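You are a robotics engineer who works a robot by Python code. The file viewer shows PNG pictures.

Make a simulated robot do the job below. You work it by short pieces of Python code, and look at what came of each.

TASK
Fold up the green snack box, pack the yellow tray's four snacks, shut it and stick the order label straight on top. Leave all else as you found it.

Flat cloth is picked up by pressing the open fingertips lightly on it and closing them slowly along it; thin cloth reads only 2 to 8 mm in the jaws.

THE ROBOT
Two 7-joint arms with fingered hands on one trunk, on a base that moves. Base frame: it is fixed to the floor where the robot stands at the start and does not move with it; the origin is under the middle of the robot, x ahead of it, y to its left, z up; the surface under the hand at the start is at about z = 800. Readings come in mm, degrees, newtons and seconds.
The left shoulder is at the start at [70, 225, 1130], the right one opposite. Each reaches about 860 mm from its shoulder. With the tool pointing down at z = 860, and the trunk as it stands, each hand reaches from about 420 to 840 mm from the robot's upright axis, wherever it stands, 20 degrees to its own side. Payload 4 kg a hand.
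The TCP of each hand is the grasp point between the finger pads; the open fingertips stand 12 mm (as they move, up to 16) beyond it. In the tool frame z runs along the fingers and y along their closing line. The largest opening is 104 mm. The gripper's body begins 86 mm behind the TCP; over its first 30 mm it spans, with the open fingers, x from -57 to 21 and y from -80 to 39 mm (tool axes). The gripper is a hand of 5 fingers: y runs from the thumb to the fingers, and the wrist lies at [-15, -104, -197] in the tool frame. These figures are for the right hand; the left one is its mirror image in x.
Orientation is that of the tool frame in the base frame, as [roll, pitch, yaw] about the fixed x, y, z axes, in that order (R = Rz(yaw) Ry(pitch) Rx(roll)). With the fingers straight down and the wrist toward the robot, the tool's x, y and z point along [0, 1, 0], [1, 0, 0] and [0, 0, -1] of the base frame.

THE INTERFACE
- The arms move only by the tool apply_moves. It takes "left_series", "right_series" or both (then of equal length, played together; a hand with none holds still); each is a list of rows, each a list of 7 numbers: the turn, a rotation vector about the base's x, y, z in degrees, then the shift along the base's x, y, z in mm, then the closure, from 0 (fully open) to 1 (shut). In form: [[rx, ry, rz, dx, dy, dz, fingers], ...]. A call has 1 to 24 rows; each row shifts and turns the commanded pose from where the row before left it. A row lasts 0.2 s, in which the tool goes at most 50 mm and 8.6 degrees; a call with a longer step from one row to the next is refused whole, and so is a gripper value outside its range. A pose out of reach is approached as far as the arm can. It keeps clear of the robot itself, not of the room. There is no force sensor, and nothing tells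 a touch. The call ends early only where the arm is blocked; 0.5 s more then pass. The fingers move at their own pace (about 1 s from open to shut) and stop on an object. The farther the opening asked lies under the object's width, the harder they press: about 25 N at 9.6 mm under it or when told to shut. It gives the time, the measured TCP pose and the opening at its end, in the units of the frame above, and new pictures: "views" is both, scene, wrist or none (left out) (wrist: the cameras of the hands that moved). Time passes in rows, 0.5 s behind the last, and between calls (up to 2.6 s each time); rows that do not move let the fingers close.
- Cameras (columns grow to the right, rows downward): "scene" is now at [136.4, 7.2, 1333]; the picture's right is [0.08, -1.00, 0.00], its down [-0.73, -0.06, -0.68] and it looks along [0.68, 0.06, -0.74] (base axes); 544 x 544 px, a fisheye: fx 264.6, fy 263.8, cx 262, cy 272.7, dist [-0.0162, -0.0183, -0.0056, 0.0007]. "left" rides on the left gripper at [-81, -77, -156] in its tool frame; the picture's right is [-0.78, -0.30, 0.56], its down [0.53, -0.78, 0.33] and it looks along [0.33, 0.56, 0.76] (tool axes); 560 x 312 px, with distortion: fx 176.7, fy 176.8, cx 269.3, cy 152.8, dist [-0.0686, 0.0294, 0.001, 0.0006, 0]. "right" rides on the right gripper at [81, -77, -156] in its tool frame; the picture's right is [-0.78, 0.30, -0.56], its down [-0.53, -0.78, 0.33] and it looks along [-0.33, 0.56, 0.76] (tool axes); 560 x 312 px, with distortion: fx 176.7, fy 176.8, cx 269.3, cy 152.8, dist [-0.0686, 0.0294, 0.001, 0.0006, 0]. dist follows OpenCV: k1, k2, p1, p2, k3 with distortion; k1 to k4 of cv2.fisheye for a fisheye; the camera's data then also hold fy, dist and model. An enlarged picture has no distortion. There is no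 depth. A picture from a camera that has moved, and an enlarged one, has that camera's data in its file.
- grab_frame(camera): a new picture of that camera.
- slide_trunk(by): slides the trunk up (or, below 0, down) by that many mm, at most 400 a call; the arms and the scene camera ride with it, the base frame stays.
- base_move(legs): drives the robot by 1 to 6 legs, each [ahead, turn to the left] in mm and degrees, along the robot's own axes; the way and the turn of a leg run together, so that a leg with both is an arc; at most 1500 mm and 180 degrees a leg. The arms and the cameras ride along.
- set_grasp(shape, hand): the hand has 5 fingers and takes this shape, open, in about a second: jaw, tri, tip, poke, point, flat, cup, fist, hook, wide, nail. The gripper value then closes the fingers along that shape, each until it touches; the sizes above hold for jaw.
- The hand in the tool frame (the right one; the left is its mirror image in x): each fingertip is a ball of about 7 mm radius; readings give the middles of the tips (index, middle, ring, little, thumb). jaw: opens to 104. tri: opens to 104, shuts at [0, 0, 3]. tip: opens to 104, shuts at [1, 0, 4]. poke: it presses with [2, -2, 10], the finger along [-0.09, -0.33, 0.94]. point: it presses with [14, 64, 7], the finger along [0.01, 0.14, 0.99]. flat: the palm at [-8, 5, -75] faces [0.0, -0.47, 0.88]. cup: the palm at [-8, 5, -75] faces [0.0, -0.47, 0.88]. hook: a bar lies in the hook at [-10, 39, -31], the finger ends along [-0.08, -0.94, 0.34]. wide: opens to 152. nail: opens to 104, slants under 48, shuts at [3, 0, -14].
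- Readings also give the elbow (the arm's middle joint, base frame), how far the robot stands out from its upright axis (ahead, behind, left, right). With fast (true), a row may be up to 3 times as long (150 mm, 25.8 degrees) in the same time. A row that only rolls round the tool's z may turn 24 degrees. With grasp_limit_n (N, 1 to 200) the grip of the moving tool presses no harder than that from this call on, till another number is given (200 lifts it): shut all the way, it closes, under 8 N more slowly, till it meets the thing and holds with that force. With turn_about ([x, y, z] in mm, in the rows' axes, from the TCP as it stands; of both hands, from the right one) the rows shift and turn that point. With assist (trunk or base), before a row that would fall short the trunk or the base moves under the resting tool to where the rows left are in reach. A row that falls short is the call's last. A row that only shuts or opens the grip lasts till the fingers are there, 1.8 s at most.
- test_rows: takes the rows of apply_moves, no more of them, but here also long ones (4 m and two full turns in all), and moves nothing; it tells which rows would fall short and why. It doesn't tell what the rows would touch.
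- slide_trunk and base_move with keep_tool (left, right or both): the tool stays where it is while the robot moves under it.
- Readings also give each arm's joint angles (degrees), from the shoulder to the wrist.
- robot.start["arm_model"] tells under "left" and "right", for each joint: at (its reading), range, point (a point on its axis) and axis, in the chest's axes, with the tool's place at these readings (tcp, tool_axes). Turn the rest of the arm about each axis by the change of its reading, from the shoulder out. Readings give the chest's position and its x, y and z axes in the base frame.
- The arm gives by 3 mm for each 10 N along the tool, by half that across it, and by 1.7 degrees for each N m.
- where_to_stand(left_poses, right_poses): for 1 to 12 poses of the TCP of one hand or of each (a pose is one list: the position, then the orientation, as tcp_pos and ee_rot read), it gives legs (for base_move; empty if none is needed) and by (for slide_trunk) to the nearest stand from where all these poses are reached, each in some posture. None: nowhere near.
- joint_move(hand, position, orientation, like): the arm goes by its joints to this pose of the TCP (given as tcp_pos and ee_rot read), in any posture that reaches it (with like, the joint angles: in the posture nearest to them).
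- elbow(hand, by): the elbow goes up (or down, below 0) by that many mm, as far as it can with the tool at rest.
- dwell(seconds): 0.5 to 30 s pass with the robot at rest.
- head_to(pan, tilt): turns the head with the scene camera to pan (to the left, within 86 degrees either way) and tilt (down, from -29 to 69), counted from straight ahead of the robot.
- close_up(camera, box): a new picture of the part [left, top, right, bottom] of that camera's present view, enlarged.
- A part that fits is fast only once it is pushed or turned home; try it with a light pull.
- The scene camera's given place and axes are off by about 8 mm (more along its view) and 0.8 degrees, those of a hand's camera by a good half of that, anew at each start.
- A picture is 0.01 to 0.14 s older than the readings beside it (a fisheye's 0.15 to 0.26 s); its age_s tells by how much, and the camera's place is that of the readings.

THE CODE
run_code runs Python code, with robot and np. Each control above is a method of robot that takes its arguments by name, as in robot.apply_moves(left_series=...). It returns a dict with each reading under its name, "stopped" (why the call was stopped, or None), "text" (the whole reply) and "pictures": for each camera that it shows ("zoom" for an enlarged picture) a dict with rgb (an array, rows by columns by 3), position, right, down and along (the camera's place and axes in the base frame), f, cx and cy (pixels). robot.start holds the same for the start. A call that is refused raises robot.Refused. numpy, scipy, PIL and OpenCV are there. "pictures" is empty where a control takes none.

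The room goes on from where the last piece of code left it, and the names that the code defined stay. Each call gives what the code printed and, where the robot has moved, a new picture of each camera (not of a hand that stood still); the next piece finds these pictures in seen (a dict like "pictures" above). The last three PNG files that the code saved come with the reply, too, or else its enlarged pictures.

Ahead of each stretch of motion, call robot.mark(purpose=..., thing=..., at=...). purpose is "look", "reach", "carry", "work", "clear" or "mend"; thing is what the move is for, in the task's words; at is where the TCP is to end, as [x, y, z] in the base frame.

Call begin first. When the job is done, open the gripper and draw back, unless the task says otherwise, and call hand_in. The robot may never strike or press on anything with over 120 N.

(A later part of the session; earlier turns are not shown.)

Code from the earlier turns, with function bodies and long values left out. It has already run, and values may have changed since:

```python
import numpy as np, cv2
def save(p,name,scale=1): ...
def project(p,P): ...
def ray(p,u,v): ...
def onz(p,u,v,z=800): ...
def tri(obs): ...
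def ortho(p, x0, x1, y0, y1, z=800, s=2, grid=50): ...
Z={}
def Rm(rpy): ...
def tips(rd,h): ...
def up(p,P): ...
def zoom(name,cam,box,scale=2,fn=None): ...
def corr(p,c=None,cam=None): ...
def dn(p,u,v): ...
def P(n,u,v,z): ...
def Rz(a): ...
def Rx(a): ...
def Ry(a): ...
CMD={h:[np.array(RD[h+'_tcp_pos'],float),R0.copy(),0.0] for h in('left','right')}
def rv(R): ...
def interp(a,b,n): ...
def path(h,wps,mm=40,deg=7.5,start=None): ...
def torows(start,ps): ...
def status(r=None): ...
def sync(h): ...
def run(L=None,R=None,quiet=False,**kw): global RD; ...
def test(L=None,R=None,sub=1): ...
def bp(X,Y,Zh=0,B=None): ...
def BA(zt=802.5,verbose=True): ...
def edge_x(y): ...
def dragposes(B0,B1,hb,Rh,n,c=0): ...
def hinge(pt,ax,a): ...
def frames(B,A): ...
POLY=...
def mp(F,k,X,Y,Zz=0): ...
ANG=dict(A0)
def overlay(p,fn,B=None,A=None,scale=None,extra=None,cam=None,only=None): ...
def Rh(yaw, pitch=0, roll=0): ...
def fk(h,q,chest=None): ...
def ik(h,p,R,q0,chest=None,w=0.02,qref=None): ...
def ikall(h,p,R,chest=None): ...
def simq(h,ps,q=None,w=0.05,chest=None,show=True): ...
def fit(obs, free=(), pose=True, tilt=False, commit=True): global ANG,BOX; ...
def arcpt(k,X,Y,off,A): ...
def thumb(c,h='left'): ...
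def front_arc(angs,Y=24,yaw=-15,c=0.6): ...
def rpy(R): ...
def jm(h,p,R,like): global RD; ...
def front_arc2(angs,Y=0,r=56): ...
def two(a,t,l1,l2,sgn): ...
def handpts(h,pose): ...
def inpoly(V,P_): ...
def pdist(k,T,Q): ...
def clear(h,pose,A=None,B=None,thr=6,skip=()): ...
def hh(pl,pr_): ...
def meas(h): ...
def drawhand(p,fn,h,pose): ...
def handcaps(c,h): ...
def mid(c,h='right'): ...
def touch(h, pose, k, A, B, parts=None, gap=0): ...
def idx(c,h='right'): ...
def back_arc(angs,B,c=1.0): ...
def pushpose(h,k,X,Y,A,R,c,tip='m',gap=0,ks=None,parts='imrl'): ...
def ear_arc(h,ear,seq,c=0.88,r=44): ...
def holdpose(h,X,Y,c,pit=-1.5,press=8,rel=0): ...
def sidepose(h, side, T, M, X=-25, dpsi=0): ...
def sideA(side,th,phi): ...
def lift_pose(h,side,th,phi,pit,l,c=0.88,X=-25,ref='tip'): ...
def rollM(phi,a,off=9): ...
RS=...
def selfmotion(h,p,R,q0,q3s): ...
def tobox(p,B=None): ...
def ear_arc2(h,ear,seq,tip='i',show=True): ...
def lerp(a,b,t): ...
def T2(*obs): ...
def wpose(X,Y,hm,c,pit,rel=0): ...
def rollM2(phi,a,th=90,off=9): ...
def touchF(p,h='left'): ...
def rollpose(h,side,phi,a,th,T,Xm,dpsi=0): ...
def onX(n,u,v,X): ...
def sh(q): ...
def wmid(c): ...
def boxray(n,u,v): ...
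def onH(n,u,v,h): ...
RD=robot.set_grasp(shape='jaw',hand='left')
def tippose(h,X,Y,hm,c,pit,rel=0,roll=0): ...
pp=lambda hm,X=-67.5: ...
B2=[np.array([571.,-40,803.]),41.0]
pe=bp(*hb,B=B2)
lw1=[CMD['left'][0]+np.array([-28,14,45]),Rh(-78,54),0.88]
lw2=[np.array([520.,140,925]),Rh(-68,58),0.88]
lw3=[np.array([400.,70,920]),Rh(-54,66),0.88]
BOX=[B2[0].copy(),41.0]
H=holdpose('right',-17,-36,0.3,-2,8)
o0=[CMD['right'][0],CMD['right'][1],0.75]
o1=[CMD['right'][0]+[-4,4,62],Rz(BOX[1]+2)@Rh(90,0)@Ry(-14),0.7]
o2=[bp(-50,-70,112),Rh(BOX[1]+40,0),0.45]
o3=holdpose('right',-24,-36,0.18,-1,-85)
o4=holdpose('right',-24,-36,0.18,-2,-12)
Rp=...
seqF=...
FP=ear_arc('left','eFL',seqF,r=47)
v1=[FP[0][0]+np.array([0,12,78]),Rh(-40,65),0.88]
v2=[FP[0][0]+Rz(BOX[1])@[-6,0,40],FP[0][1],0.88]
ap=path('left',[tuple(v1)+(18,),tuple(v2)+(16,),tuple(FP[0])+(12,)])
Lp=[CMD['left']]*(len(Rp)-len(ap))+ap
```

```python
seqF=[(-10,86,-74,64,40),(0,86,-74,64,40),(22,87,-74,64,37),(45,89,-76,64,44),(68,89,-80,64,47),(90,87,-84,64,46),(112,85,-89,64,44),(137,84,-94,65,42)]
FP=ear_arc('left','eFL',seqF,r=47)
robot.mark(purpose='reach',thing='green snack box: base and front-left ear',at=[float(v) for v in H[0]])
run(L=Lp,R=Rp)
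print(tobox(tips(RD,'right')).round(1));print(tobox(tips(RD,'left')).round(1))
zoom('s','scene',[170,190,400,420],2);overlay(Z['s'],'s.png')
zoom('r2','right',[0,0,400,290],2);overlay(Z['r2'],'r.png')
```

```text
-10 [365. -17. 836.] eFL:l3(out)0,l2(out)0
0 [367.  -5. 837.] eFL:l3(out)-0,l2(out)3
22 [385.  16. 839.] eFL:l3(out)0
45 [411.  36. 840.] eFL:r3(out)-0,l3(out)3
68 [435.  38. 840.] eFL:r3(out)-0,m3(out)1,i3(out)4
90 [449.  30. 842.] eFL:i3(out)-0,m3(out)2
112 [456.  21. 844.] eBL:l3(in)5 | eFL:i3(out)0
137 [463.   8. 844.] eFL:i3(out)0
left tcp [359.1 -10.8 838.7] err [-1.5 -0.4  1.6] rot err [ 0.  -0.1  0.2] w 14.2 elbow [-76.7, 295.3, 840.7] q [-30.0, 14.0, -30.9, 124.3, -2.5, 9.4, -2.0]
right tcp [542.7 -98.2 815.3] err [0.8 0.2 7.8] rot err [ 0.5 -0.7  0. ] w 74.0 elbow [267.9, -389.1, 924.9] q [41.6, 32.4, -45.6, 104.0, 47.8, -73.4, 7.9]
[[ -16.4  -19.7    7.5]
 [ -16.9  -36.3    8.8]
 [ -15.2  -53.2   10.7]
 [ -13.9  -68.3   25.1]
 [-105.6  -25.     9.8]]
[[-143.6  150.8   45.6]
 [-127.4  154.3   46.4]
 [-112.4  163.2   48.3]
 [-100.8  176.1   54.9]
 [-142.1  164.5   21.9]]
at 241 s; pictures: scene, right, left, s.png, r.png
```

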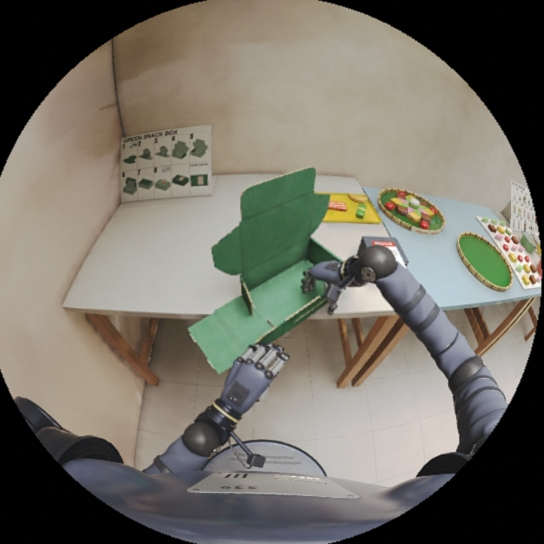

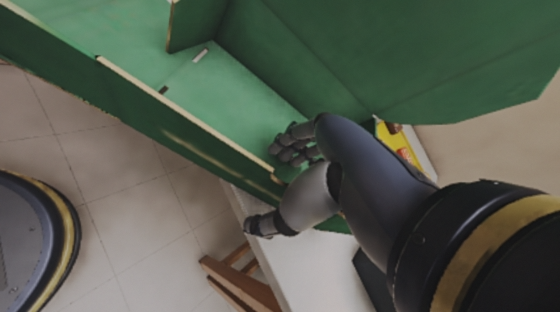

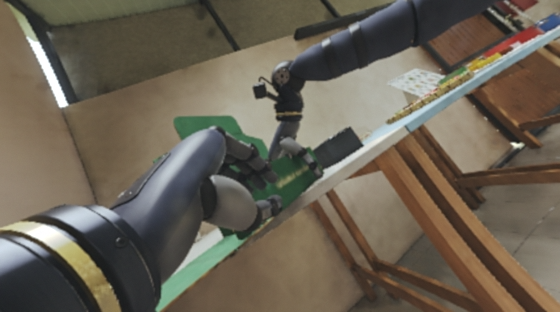

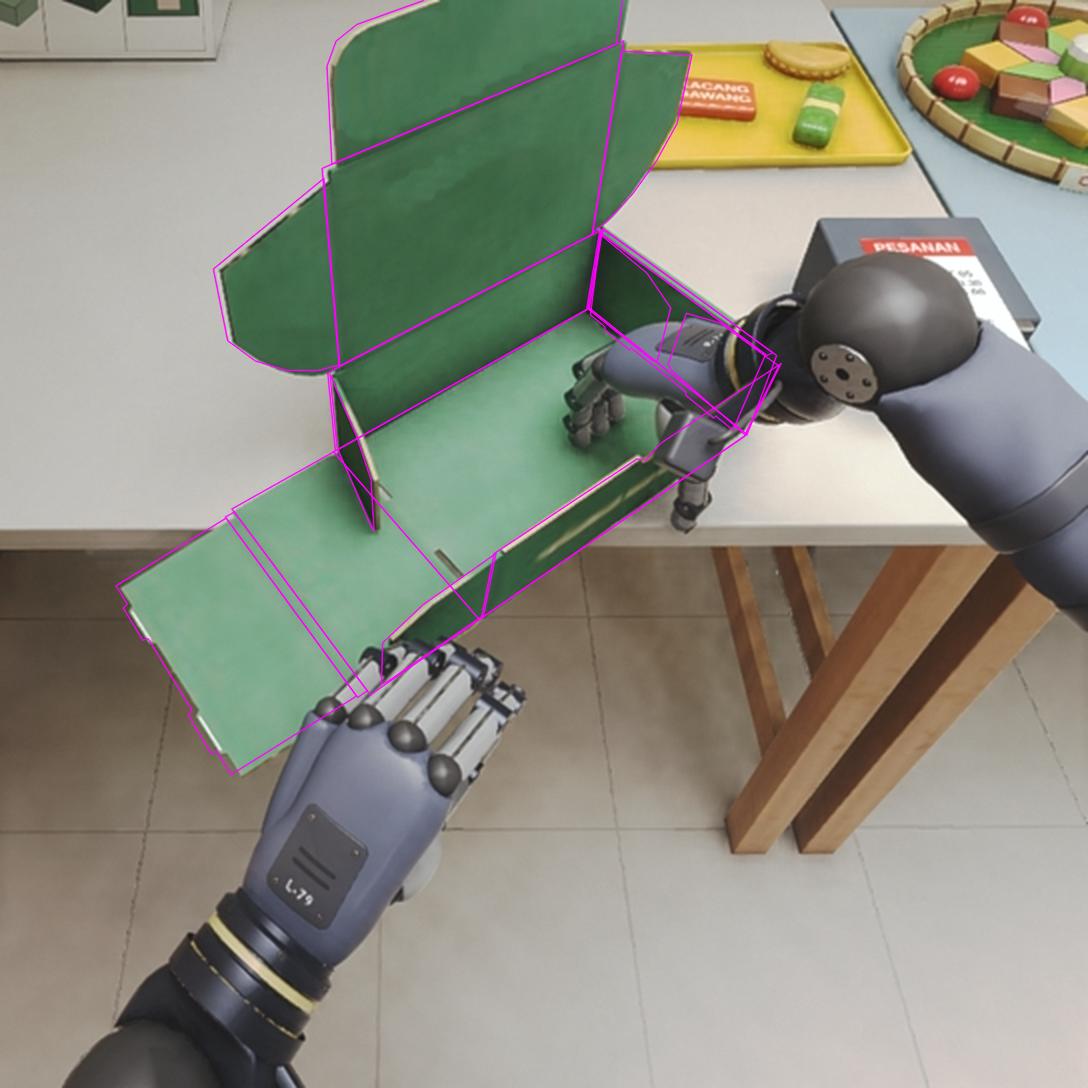

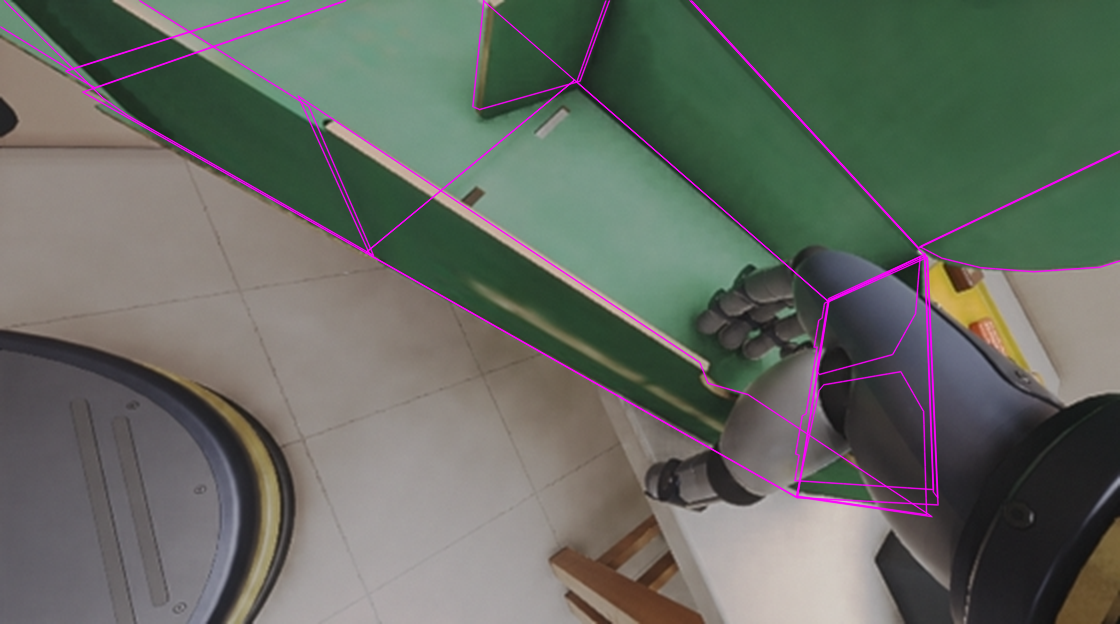

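```python
robot.mark(purpose='work',thing='green snack box: front-left ear',at=[float(v) for v in FP[-1][0]])
run(L=path('left',[tuple(x)+(11,) for x in FP[1:5]],deg=6),R=path('right',[(CMD['right'][0]+[0,0,-4],None,None,4)]))
ANG.update(eFL=68,F=89)
zoom('s','scene',[170,190,400,420],2);overlay(Z['s'],'s.png')
zoom('r2','right',[0,0,300,170],2);overlay(Z['r2'],'r.png')
```

```text
left tcp [435.4  38.5 841.1] err [0.2 0.4 0.6] rot err [ 0.2 -0.   0.3] w 14.2 elbow [20.6, 372.6, 841.1] q [-12.7, 28.3, -29.3, 118.8, 6.8, 8.4, 10.5]
right tcp [544.5 -99.  814.3] err [ 2.6 -0.6 10.8] rot err [ 1.  -1.8  0. ] w 69.7 elbow [270.6, -391.1, 922.5] q [41.1, 32.5, -45.5, 104.0, 47.4, -72.3, 7.7]
at 244 s; pictures: scene, right, left, s.png, r.png
```

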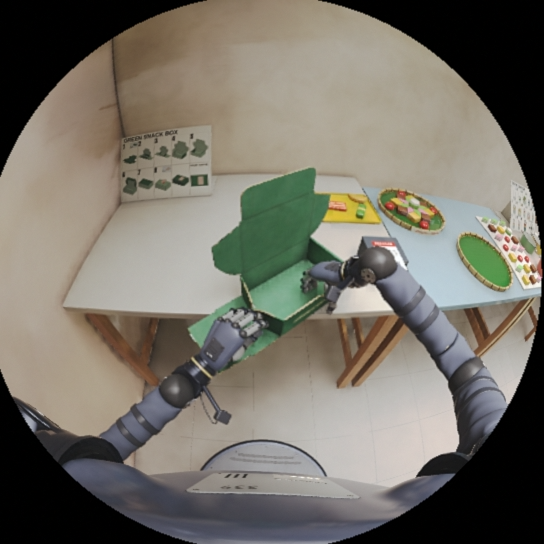

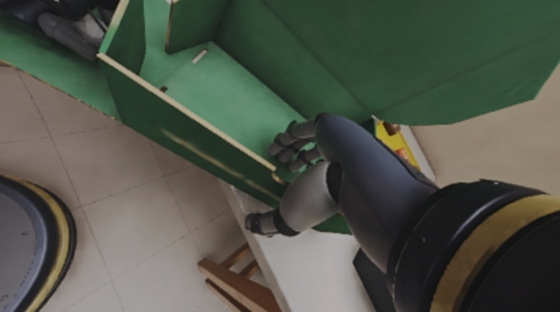

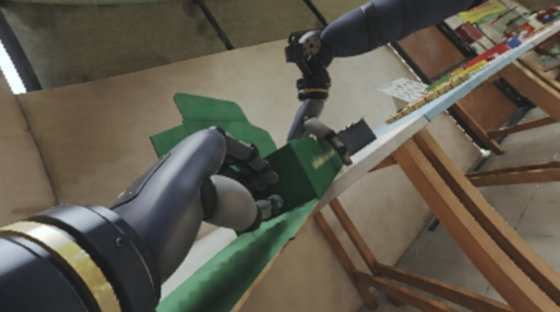

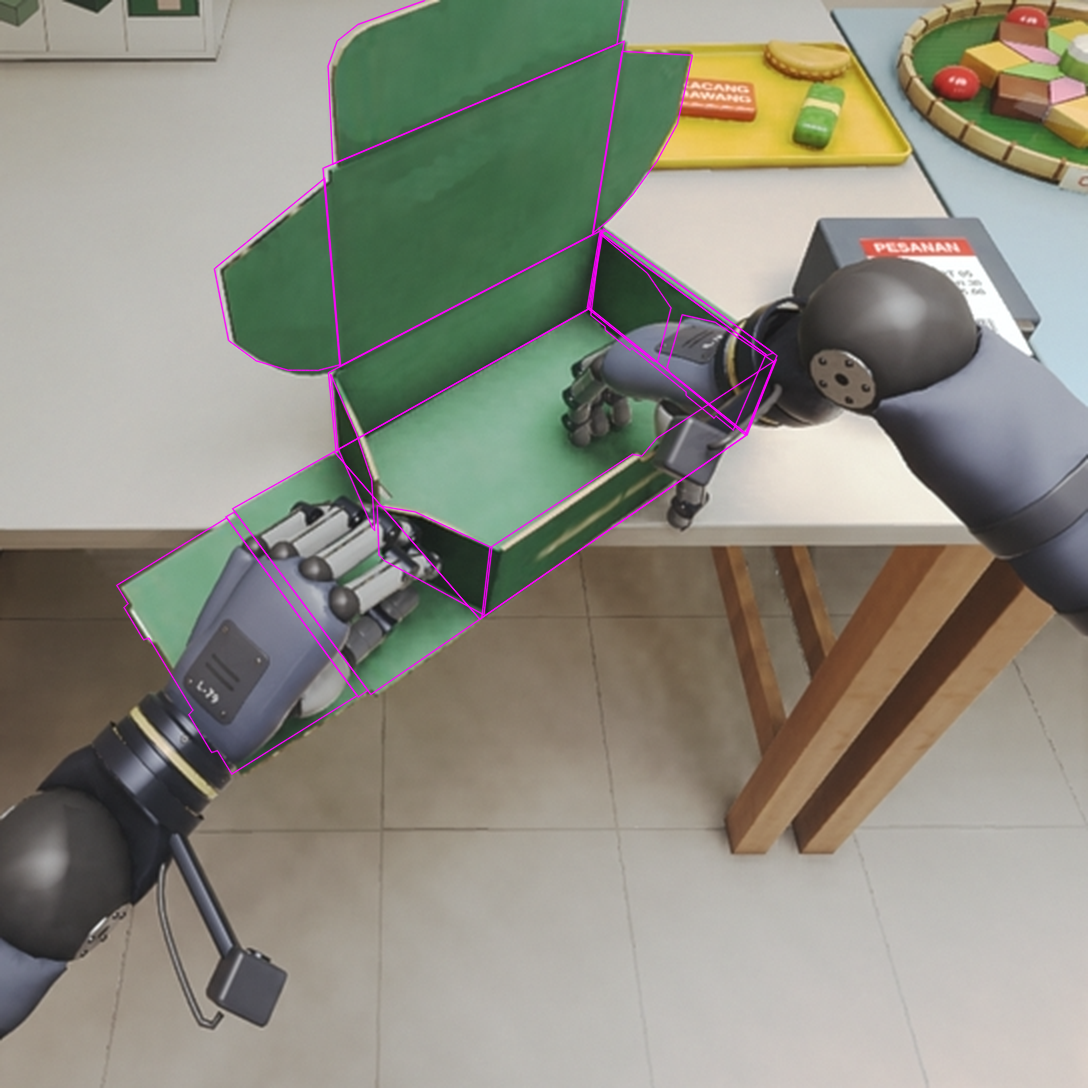

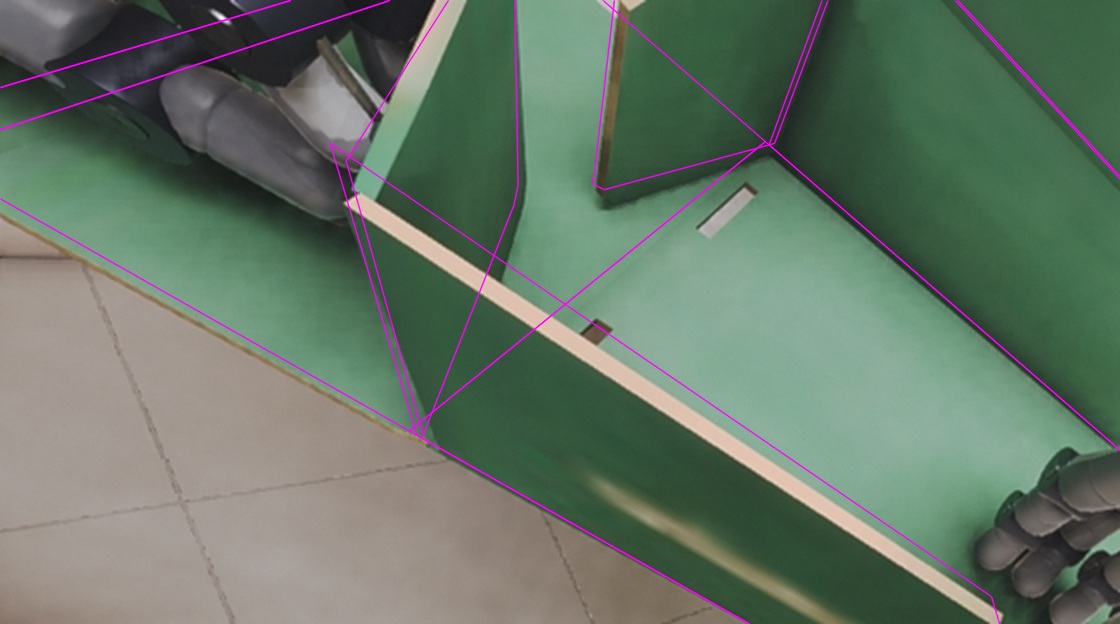

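```python
run(L=path('left',[tuple(x)+(11,) for x in FP[5:]],deg=6))
ANG.update(eFL=137,F=85)
zoom('r2','right',[0,0,300,170],2);overlay(Z['r2'],'r.png')
ANG.update(eFL=73)
LSL=[(-9,0,74,64,'pip'),(5,0,74,66,'pip'),(20,0,74,68,'pip'),(35,0,74,70,'pip'),(48,0,73,73,'pip'),(60,8,72,42,'tip'),(70,12,70,52,'tip'),(80,10,67,60,'tip'),(89,4,64,64,'tip')]
LPL=[lift_pose('left','L',th,ph,pit,l,X=-25,ref=ref) for th,ph,pit,l,ref in LSL]
for x,s in zip(LPL,LSL): print(s[0],tobox(x[0]).round(),x[0].round(),clear('left',x,sideA('L',s[0],s[1]),thr=4))
b1=[bp(-30,215,46),Rh(BOX[1]-88,68),0.88];b2=[bp(-25,296,32),Rh(BOX[1]-90,72),0.88];b3=[bp(-25,322,-8),Rh(BOX[1]-90,74),0.88];b4=[bp(-25,318,-52),Rh(BOX[1]-90,74),0.88];b5=[bp(-25,280,-78),Rh(BOX[1]-90,74),0.88]
un=path('left',[tuple(FP[6])+(14,),tuple(FP[5])+(12,),tuple(FP[4])+(9,),tuple(b1)+(30,),tuple(b2),tuple(b3),tuple(b4),tuple(b5),tuple(LPL[0])],mm=38)
for x in un[5:]: print(tobox(x[0]).round(),clear('left',x,thr=8))
simq('left',un[1::3]+LPL[::2])
r=test(L=un)
```

```text
left tcp [462.9   7.2 846.1] err [ 0.1 -0.9  2.2] rot err [0.2 0.1 0.1] w 12.8 elbow [128.1, 414.5, 862.5] q [8.7, 37.3, -45.2, 109.5, 10.6, 15.0, 22.0]
right tcp [544.5 -99.  814.3] err [ 2.6 -0.6 10.8] rot err [ 1.  -1.8  0. ] w 69.7 elbow [268.2, -389.4, 922.6] q [41.1, 32.5, -45.4, 104.0, 47.4, -72.3, 7.7]
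-9 [-23. 157. -74.] [450.  64. 729.] SL:m1(out)-0,m2(out)2,r1(out)3,i1(out)4 | TL:m1(out)-1,r1(out)2,i1(out)2 | IL:m1(out)-4,i1(out)-4,r1(out)-1,palm(out)-0
5 [-23. 163. -57.] [447.  68. 746.] SL:m1(out)0,m2(out)1,r1(out)3 | TL:m1(out)1 | IL:m1(out)2
20 [-23. 163. -39.] [446.  68. 764.] SL:m1(out)0,m2(out)1 | TL:m1(out)3
35 [-23. 159. -21.] [449.  65. 782.] SL:m1(out)0,m2(out)1 | TL:m1(out)3,m2(out)4
48 [-23. 154.  -6.] [453.  61. 797.] eFL:m3(out)3 | SL:m1(out)-0,m2(out)1,m3(out)3 | TL:m1(out)1,m2(out)2
60 [-25. 156.  19.] [450.  61. 822.] SL:m2(out)0,m3(out)1,i3(out)3,i2(out)3 | TL:m2(out)3
70 [-25. 152.  35.] [453.  58. 838.] eFL:m3(out)-1 | SL:m3(out)0,i3(out)0,m2(out)0,r3(out)2 | TL:m2(out)2,m3(out)3
80 [-25. 145.  47.] [457.  53. 850.] eBL:r3(out)-1 | eFL:m3(out)-8,i3(out)-3 | SL:m3(out)0,i3(out)0,r3(out)3,m2(out)3 | TL:m2(out)3,m3(out)3
89 [-25. 137.  54.] [462.  47. 857.] eBL:r3(in)2 | eFL:i3(in)-7,t2(out)-1,m3(in)-0,i2(out)1 | SL:m3(out)-0,i3(out)0,r3(out)3 | TL:m3(out)4
[-44. 170.  40.] 
[-37. 193.  43.] 
[-30. 215.  46.] 
[-28. 242.  41.] 
[-27. 269.  37.] 
[-25. 296.  32.] 
[-25. 309.  12.] 
[-25. 322.  -8.] 
[-25. 320. -30.] 
[-25. 318. -52.] 
[-25. 299. -65.] 
[-25. 280. -78.] 
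[-25. 249. -77.] 
[-24. 219. -76.] 
[-24. 188. -75.] 
[-23. 157. -74.] 
0 [  1.  36. -39. 113.  10.  12.  18.] 0.0 [ 90. 407. 854.]
1 [-13.  29. -29. 119.   6.   9.  11.] 0.0 [ 21. 374. 838.]
2 [-16.  45. -26. 118.  10.  26.  21.] 0.0 [ 22. 453. 895.]
3 [-29.  53. -19. 113.  12.  46.  21.] 0.0 [-13. 483. 939.]
4 [-26.  48. -24.  99.   8.  59.  21.] 0.0 [-13. 464. 916.]
5 [-16.  39. -30.  87.   4.  61.  22.] 0.0 [ 14. 426. 873.]
6 [ -5.  31. -35.  84.   0.  52.  23.] 0.0 [ 60. 384. 839.]
7 [ -2.  28. -36.  81.  -0.  50.  23.] 0.0 [ 78. 367. 831.]
8 [ -4.  31. -35.  91.   1.  44.  24.] 0.0 [ 67. 385. 840.]
9 [ -3.  33. -34.  98.   1.  37.  25.] 0.0 [ 69. 395. 845.]
10 [ -3.  37. -33. 108.   2.  26.  27.] 0.0 [ 70. 414. 858.]
11 [  1.  40. -36. 114.   3.  13.  30.] 0.0 [ 92. 427. 868.]
every row is in reach
left fingertips at the last pose, as now bent (base frame): [[452.0, 54.0, 742.0], [465.0, 65.0, 742.0], [475.0, 78.0, 743.0], [478.0, 97.0, 748.0], [450.0, 64.0, 715.0]]
at 246 s; pictures: scene, left, r.png
```

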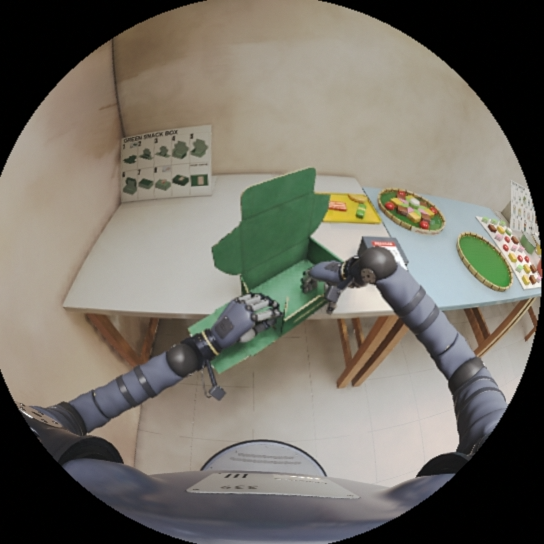

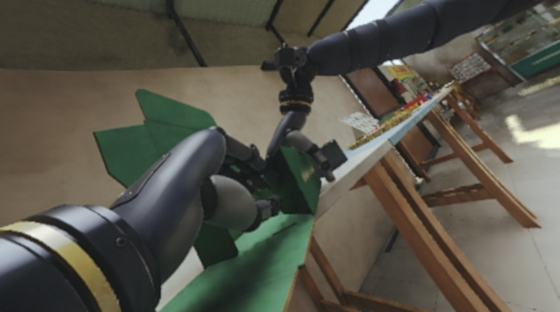

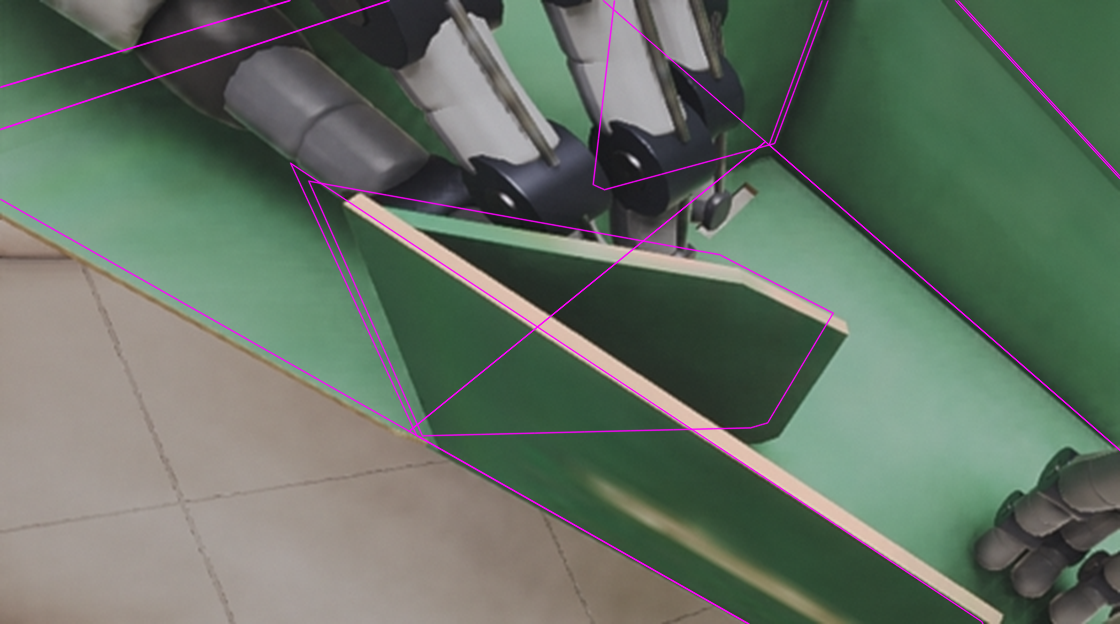

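```python
import inspect
status()
print(BOX, ANG)
print('LSL',LSL)
print('RS',RS)
print(len(un))
```

```text
left tcp [462.9   7.2 846.1] err [ 0.1 -0.9  2.2] rot err [0.2 0.1 0.1] w 12.8 elbow [128.1, 414.5, 862.5] q [8.7, 37.3, -45.2, 109.5, 10.6, 15.0, 22.0]
right tcp [544.5 -99.  814.3] err [ 2.6 -0.6 10.8] rot err [ 1.  -1.8  0. ] w 69.7 elbow [268.2, -389.4, 922.6] q [41.1, 32.5, -45.4, 104.0, 47.4, -72.3, 7.7]
[array([571., -40., 803.]), 41.0] {'F': 85, 'B': 90, 'eFL': 73, 'eFR': 90, 'eBL': 75, 'eBR': 90, 'SL': 0, 'SR': 90, 'TL': 0, 'TR': 76, 'IL': 0, 'IR': 104, 'lid': 0, 'dL': 0, 'dR': 0, 'tuck': np.float64(0.0)}
LSL [(-9, 0, 74, 64, 'pip'), (5, 0, 74, 66, 'pip'), (20, 0, 74, 68, 'pip'), (35, 0, 74, 70, 'pip'), (48, 0, 73, 73, 'pip'), (60, 8, 72, 42, 'tip'), (70, 12, 70, 52, 'tip'), (80, 10, 67, 60, 'tip'), (89, 4, 64, 64, 'tip')]
RS [(15, (-20, 50), (-6, 84)), (32, (-14, 46), array([  5.81743376, 107.67453252])), (50, (-9, 44), array([ 25.30557461, 114.56854216])), (70, (-8, 44), array([ 39.177463  , 105.80454775])), (90, (-8, 44), array([47.59619408, 91.59619408])), (110, (-8, 44), array([49.74914489, 75.13659412])), (130, (-8, 42), array([45.3820446 , 59.35876386])), (150, (-8, 40), array([36.0727465 , 46.07720603])), (168, (-8, 38), array([24.20792343, 38.4902934 ]))]
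21
at 246 s; pictures: none, as the robot has not moved
```

```python
p=zoom('s0','scene',[80,150,400,470],scale=2)
print(p['rgb'].shape)
overlay(p,'s0.png')
r=robot.grab_frame(camera='scene'); save(r['pictures']['scene'],'sc.png',2)
print(POLY)
for x in LPL: print(np.round(x[0],1), np.round(rpy(x[1]),1), x[2])
```

```text
(544, 544, 3)
{'base': [(-78, -117.5), (78, -117.5), (78, 117.5), (-78, 117.5)], 'F': [(-78, -116), (-154.3, -116), (-154.3, -10), (-145, 0), (-154.3, 10), (-154.3, 116), (-78, 116)], 'B': [(78, -116), (155.5, -116), (155.5, 116), (78, 116)], 'lid': [(156, -107.5), (304.5, -107.5), (304.5, 107.5), (156, 107.5)], 'tuck': [(304.5, -101.5), (360, -100), (371, -94), (375.5, -82), (375.5, 82), (371, 94), (360, 100), (304.5, 101.5)], 'eBL': [(80, 114.5), (80, 184), (83, 188), (136, 188), (149.5, 162.5), (153, 114.5)], 'eFL': [(-80, 114.5), (-80, 184), (-83, 188), (-136, 188), (-149.5, 162.5), (-153, 114.5)], 'SL': [(-78, 117.5), (-78, 195.5), (78, 195.5), (78, 117.5)], 'TL': [(-75, 195.5), (-75, 202), (75, 202), (75, 195.5)], 'IL': [(-74, 202), (-70.5, 279.5), (-55, 279.5), (-54, 282.5), (-28, 282.5), (-27, 279.5), (27, 279.5), (28, 282.5), (54, 282.5), (55, 279.5), (70.5, 279.5), (74, 202)], 'dL': [(157, 107), (162, 123), (175, 143), (195, 162), (220, 176), (272, 176), (298, 107)], 'eBR': [(80, -114.5), (80, -184), (83, -188), (136, -188), (149.5, -162.5), (153, -114.5)], 'eFR': [(-80, -114.5), (-80, -184), (-83, -188), (-136, -188), (-149.5, -162.5), (-153, -114.5)], 'SR': [(-78, -117.5), (-78, -195.5), (78, -195.5), (78, -117.5)], 'TR': [(-75, -195.5), (-75, -202), (75, -202), (75, -195.5)], 'IR': [(-74, -202), (-70.5, -279.5), (-55, -279.5), (-54, -282.5), (-28, -282.5), (-27, -279.5), (27, -279.5), (28, -282.5), (54, -282.5), (55, -279.5), (70.5, -279.5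), (74, -202)], 'dR': [(157, -107), (162, -123), (175, -143), (195, -162), (220, -176), (272, -176), (298, -107)]}
[450.4  63.6 728.7] [106.  -0.  41.] 0.88
[446.9  67.6 745.7] [106.  -0.  41.] 0.88
[446.3  68.2 763.8] [106.  -0.  41.] 0.88
[449.   65.1 782. ] [106.  -0.  41.] 0.88
[452.8  60.8 797.3] [107.   0.  41.] 0.88
[449.7  61.4 822.2] [108.   0.  41.] 0.88
[452.6  58.1 837.7] [110.  -0.  41.] 0.88
[456.8  53.2 849.9] [113.  -0.  41.] 0.88
[462.5  46.7 856.6] [116.  -0.  41.] 0.88
at 246 s; pictures: s0.png, sc.png
```

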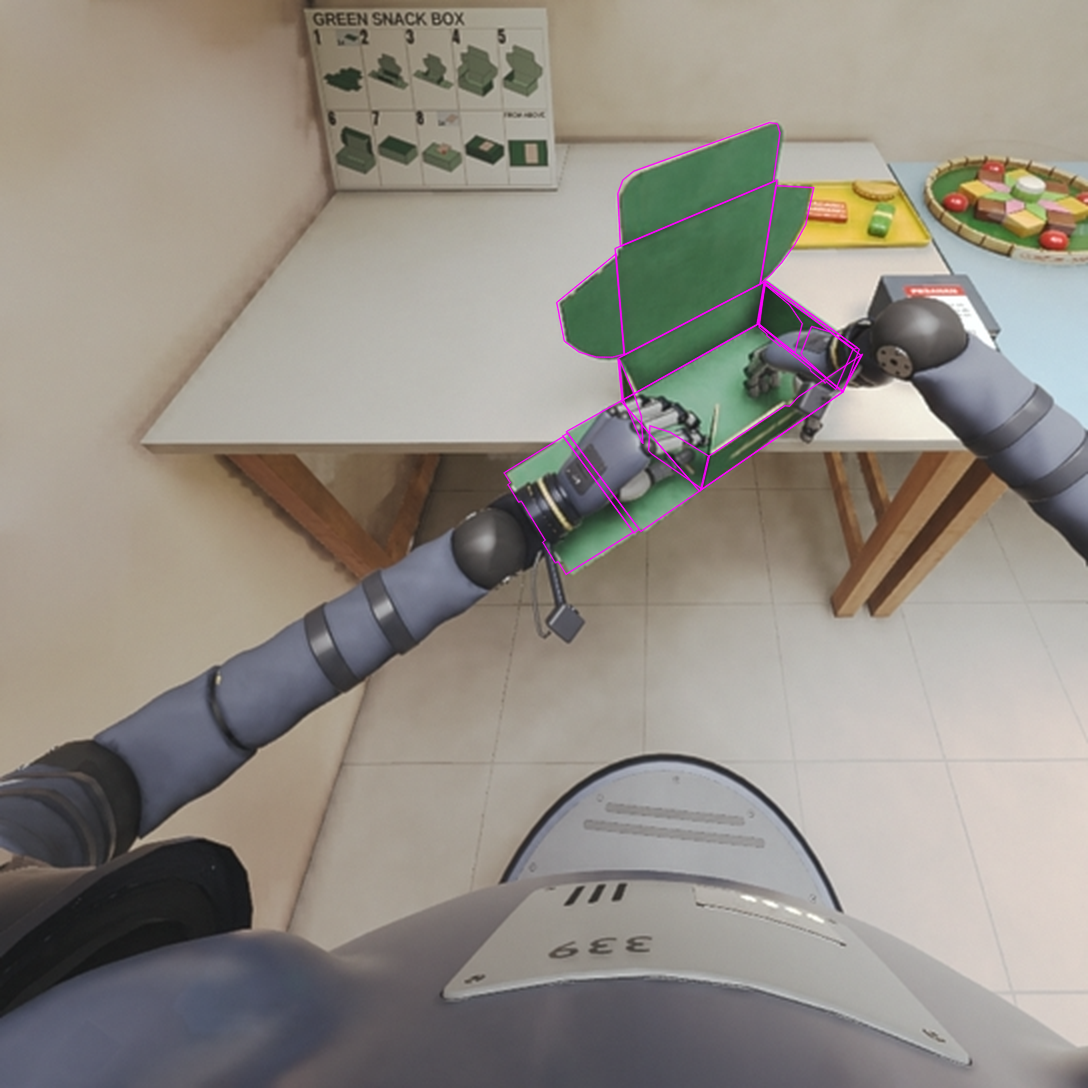

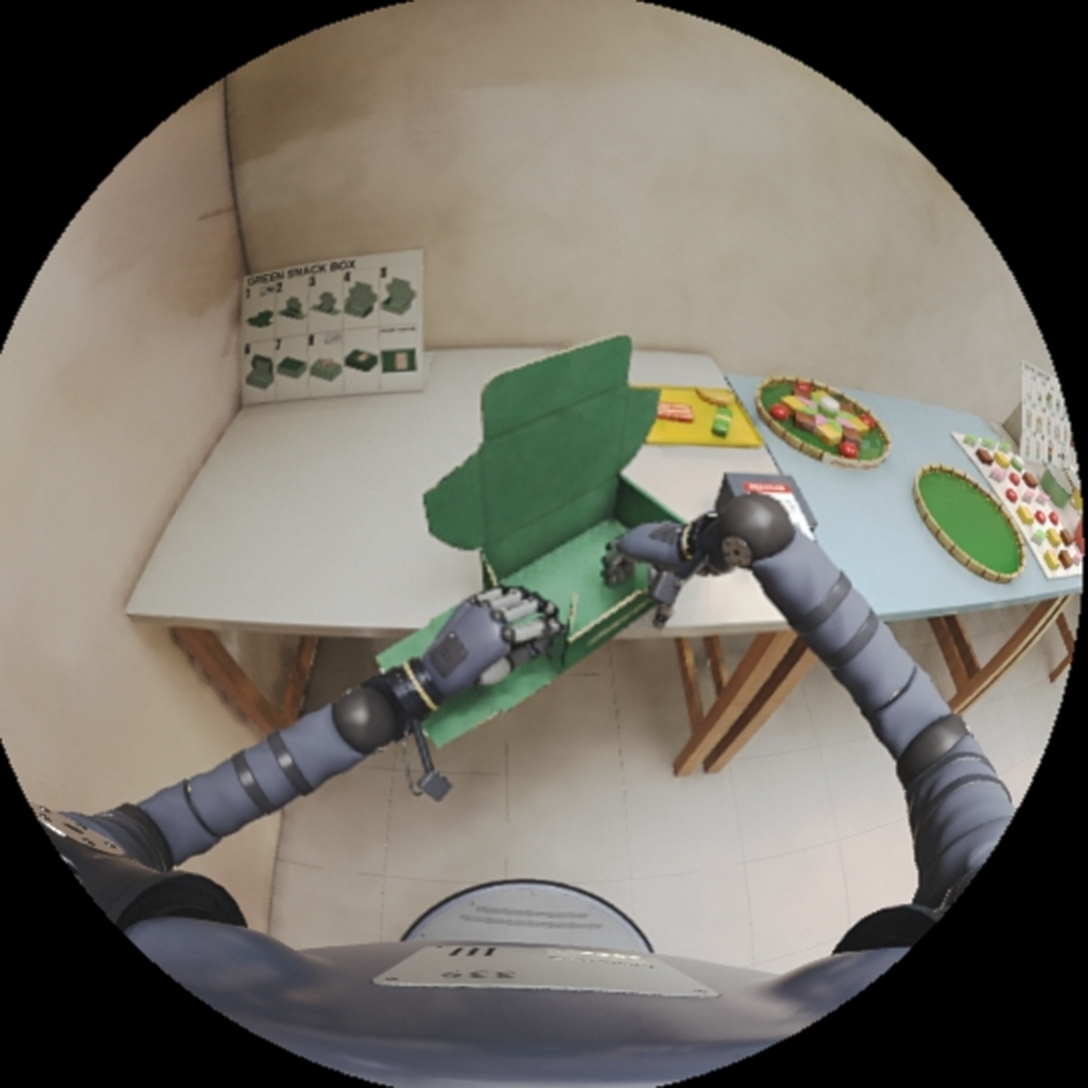

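```python
robot.mark(purpose='reach',thing='left side wall of the green snack box',at=[float(v) for v in LPL[0][0]])
run(L=un)
p=zoom('s1','scene',[190,220,350,380],scale=2)
overlay(p,'s1.png')
save(p,'s1r.png',2)
```

```text
left tcp [450.9  64.1 727.3] err [ 0.5  0.5 -1.4] rot err [0.  0.1 0.1] w 13.4 elbow [80.5, 369.2, 831.1] q [-0.8, 28.0, -37.6, 80.9, 1.1, 49.9, 22.0]
right tcp [544.5 -99.  814.3] err [ 2.6 -0.6 10.8] rot err [ 0.9 -1.6  0.1] w 69.7 elbow [267.2, -387.8, 919.2] q [41.1, 32.5, -45.4, 104.0, 47.5, -72.3, 7.7]
at 251 s; pictures: scene, left, s1.png, s1r.png
```

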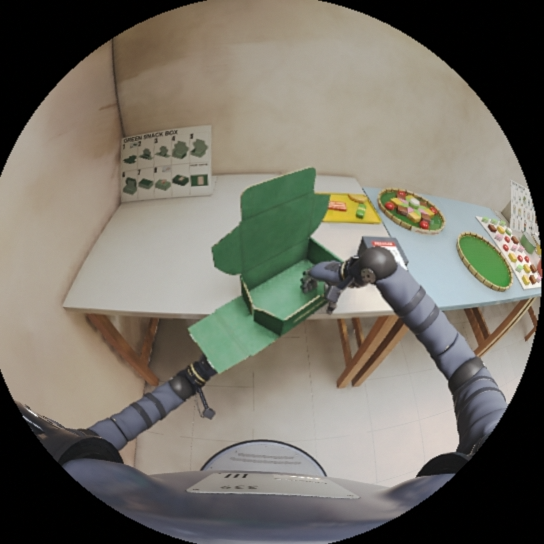

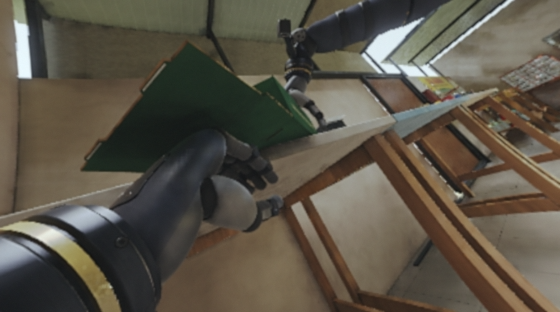

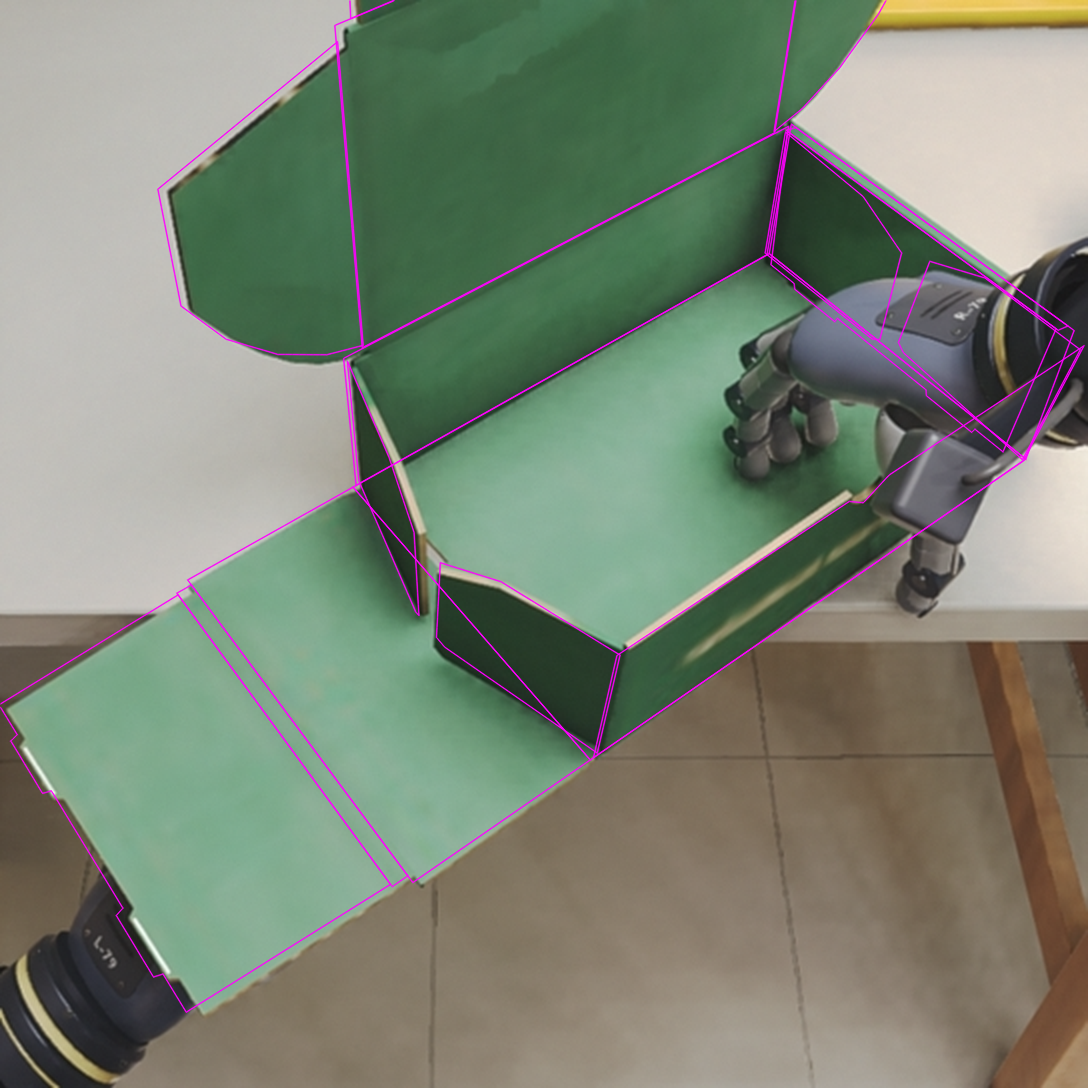

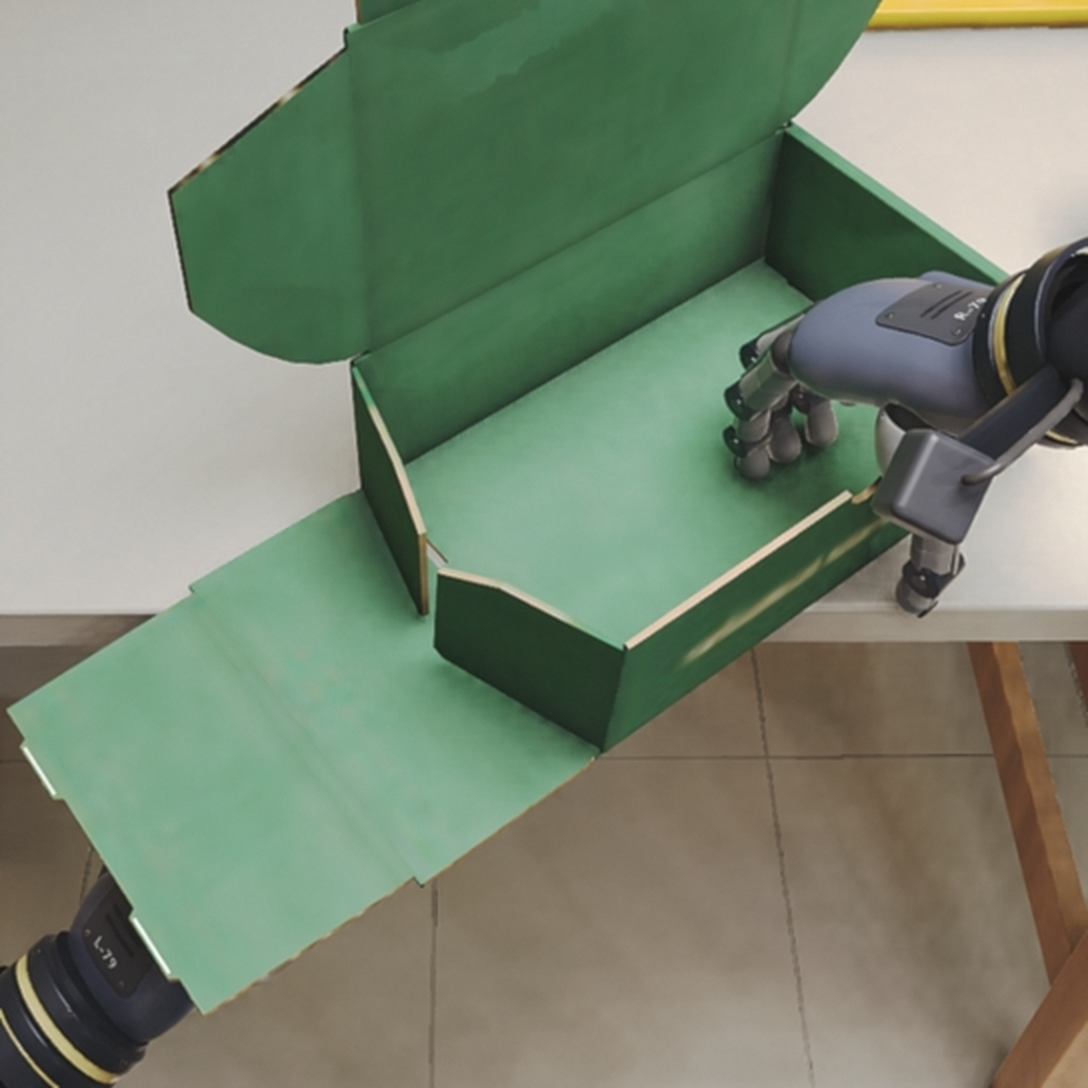

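```python
obs=[('s1',600,750,'base',-78,117.5),('s1',422,884,'SL',-78,195.5),('s1',191,587,'SL',78,195.5),('s1',203,1012,'IL',-70.5,279.5),('s1',8,710,'IL',70.5,279.5),
('s1',625,647,'F',-154.3,116),('s1',353,363,'B',155.5,116),('s1',786,125,'B',155.5,-116),('s1',440,570,'eFL',-136,188),('s1',424,536,'eBL',136,188),('s1',424,612,'eBL',82,187),('s1',765,257,'base',76,-110)]
B,A=fit(obs,free=['F','B','eFL','eBL','SL'],commit=False)
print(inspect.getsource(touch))
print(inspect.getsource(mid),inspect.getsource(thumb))
```

```text
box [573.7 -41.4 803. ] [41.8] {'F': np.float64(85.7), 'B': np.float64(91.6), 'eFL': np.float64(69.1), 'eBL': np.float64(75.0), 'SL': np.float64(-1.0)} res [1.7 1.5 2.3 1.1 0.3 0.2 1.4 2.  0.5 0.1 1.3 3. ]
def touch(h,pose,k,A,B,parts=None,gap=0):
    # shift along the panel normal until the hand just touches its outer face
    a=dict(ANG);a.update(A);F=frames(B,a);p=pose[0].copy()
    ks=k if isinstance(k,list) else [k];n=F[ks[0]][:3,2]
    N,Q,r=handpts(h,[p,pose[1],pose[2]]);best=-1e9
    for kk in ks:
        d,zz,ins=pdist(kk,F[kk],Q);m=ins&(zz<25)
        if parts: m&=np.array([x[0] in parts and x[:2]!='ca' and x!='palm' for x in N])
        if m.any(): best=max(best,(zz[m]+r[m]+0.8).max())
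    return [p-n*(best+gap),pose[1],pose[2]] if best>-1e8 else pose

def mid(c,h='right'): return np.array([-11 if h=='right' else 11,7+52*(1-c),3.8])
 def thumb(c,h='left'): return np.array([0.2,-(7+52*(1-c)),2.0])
at 251 s; pictures: none, as the robot has not moved
```

```python
B0=BOX
BOX=[np.array([573.3,-41.2,803.]),41.6];ANG.update(F=85.5,B=91,eFL=71,eBL=75)
def rebase(ps,B0,B1):
    Rr=Rz(B1[1]-B0[1]);return [[B1[0]+Rr@(x[0]-B0[0]),Rr@x[1],x[2]] for x in ps]
LPL=rebase(LPL,B0,BOX)
robot.mark(purpose='work',thing='left side wall of the green snack box',at=[float(v) for v in LPL[4][0]])
run(L=path('left',[tuple(x)+(14,) for x in LPL[1:5]]))
p=zoom('s2','scene',[190,210,350,370],scale=2)
a=dict(ANG);a.update(SL=48,eFL=85,eBL=85)
overlay(p,'s2.png',A=a)
```

```text
left tcp [450.9  63.8 796.8] err [-3.2  5.5 -0.5] rot err [-0.4 -0.3  0.3] w 12.1 elbow [70.3, 392.0, 847.5] q [-3.5, 32.8, -34.6, 97.5, 3.1, 37.1, 22.9]
right tcp [544.2 -96.9 822.3] err [ 2.3  1.5 18.8] rot err [ 2.1 -2.6  0. ] w 68.9 elbow [267.1, -391.7, 921.1] q [41.0, 32.9, -44.7, 104.7, 47.9, -71.6, 7.8]
at 253 s; pictures: scene, right, left, s2.png
```

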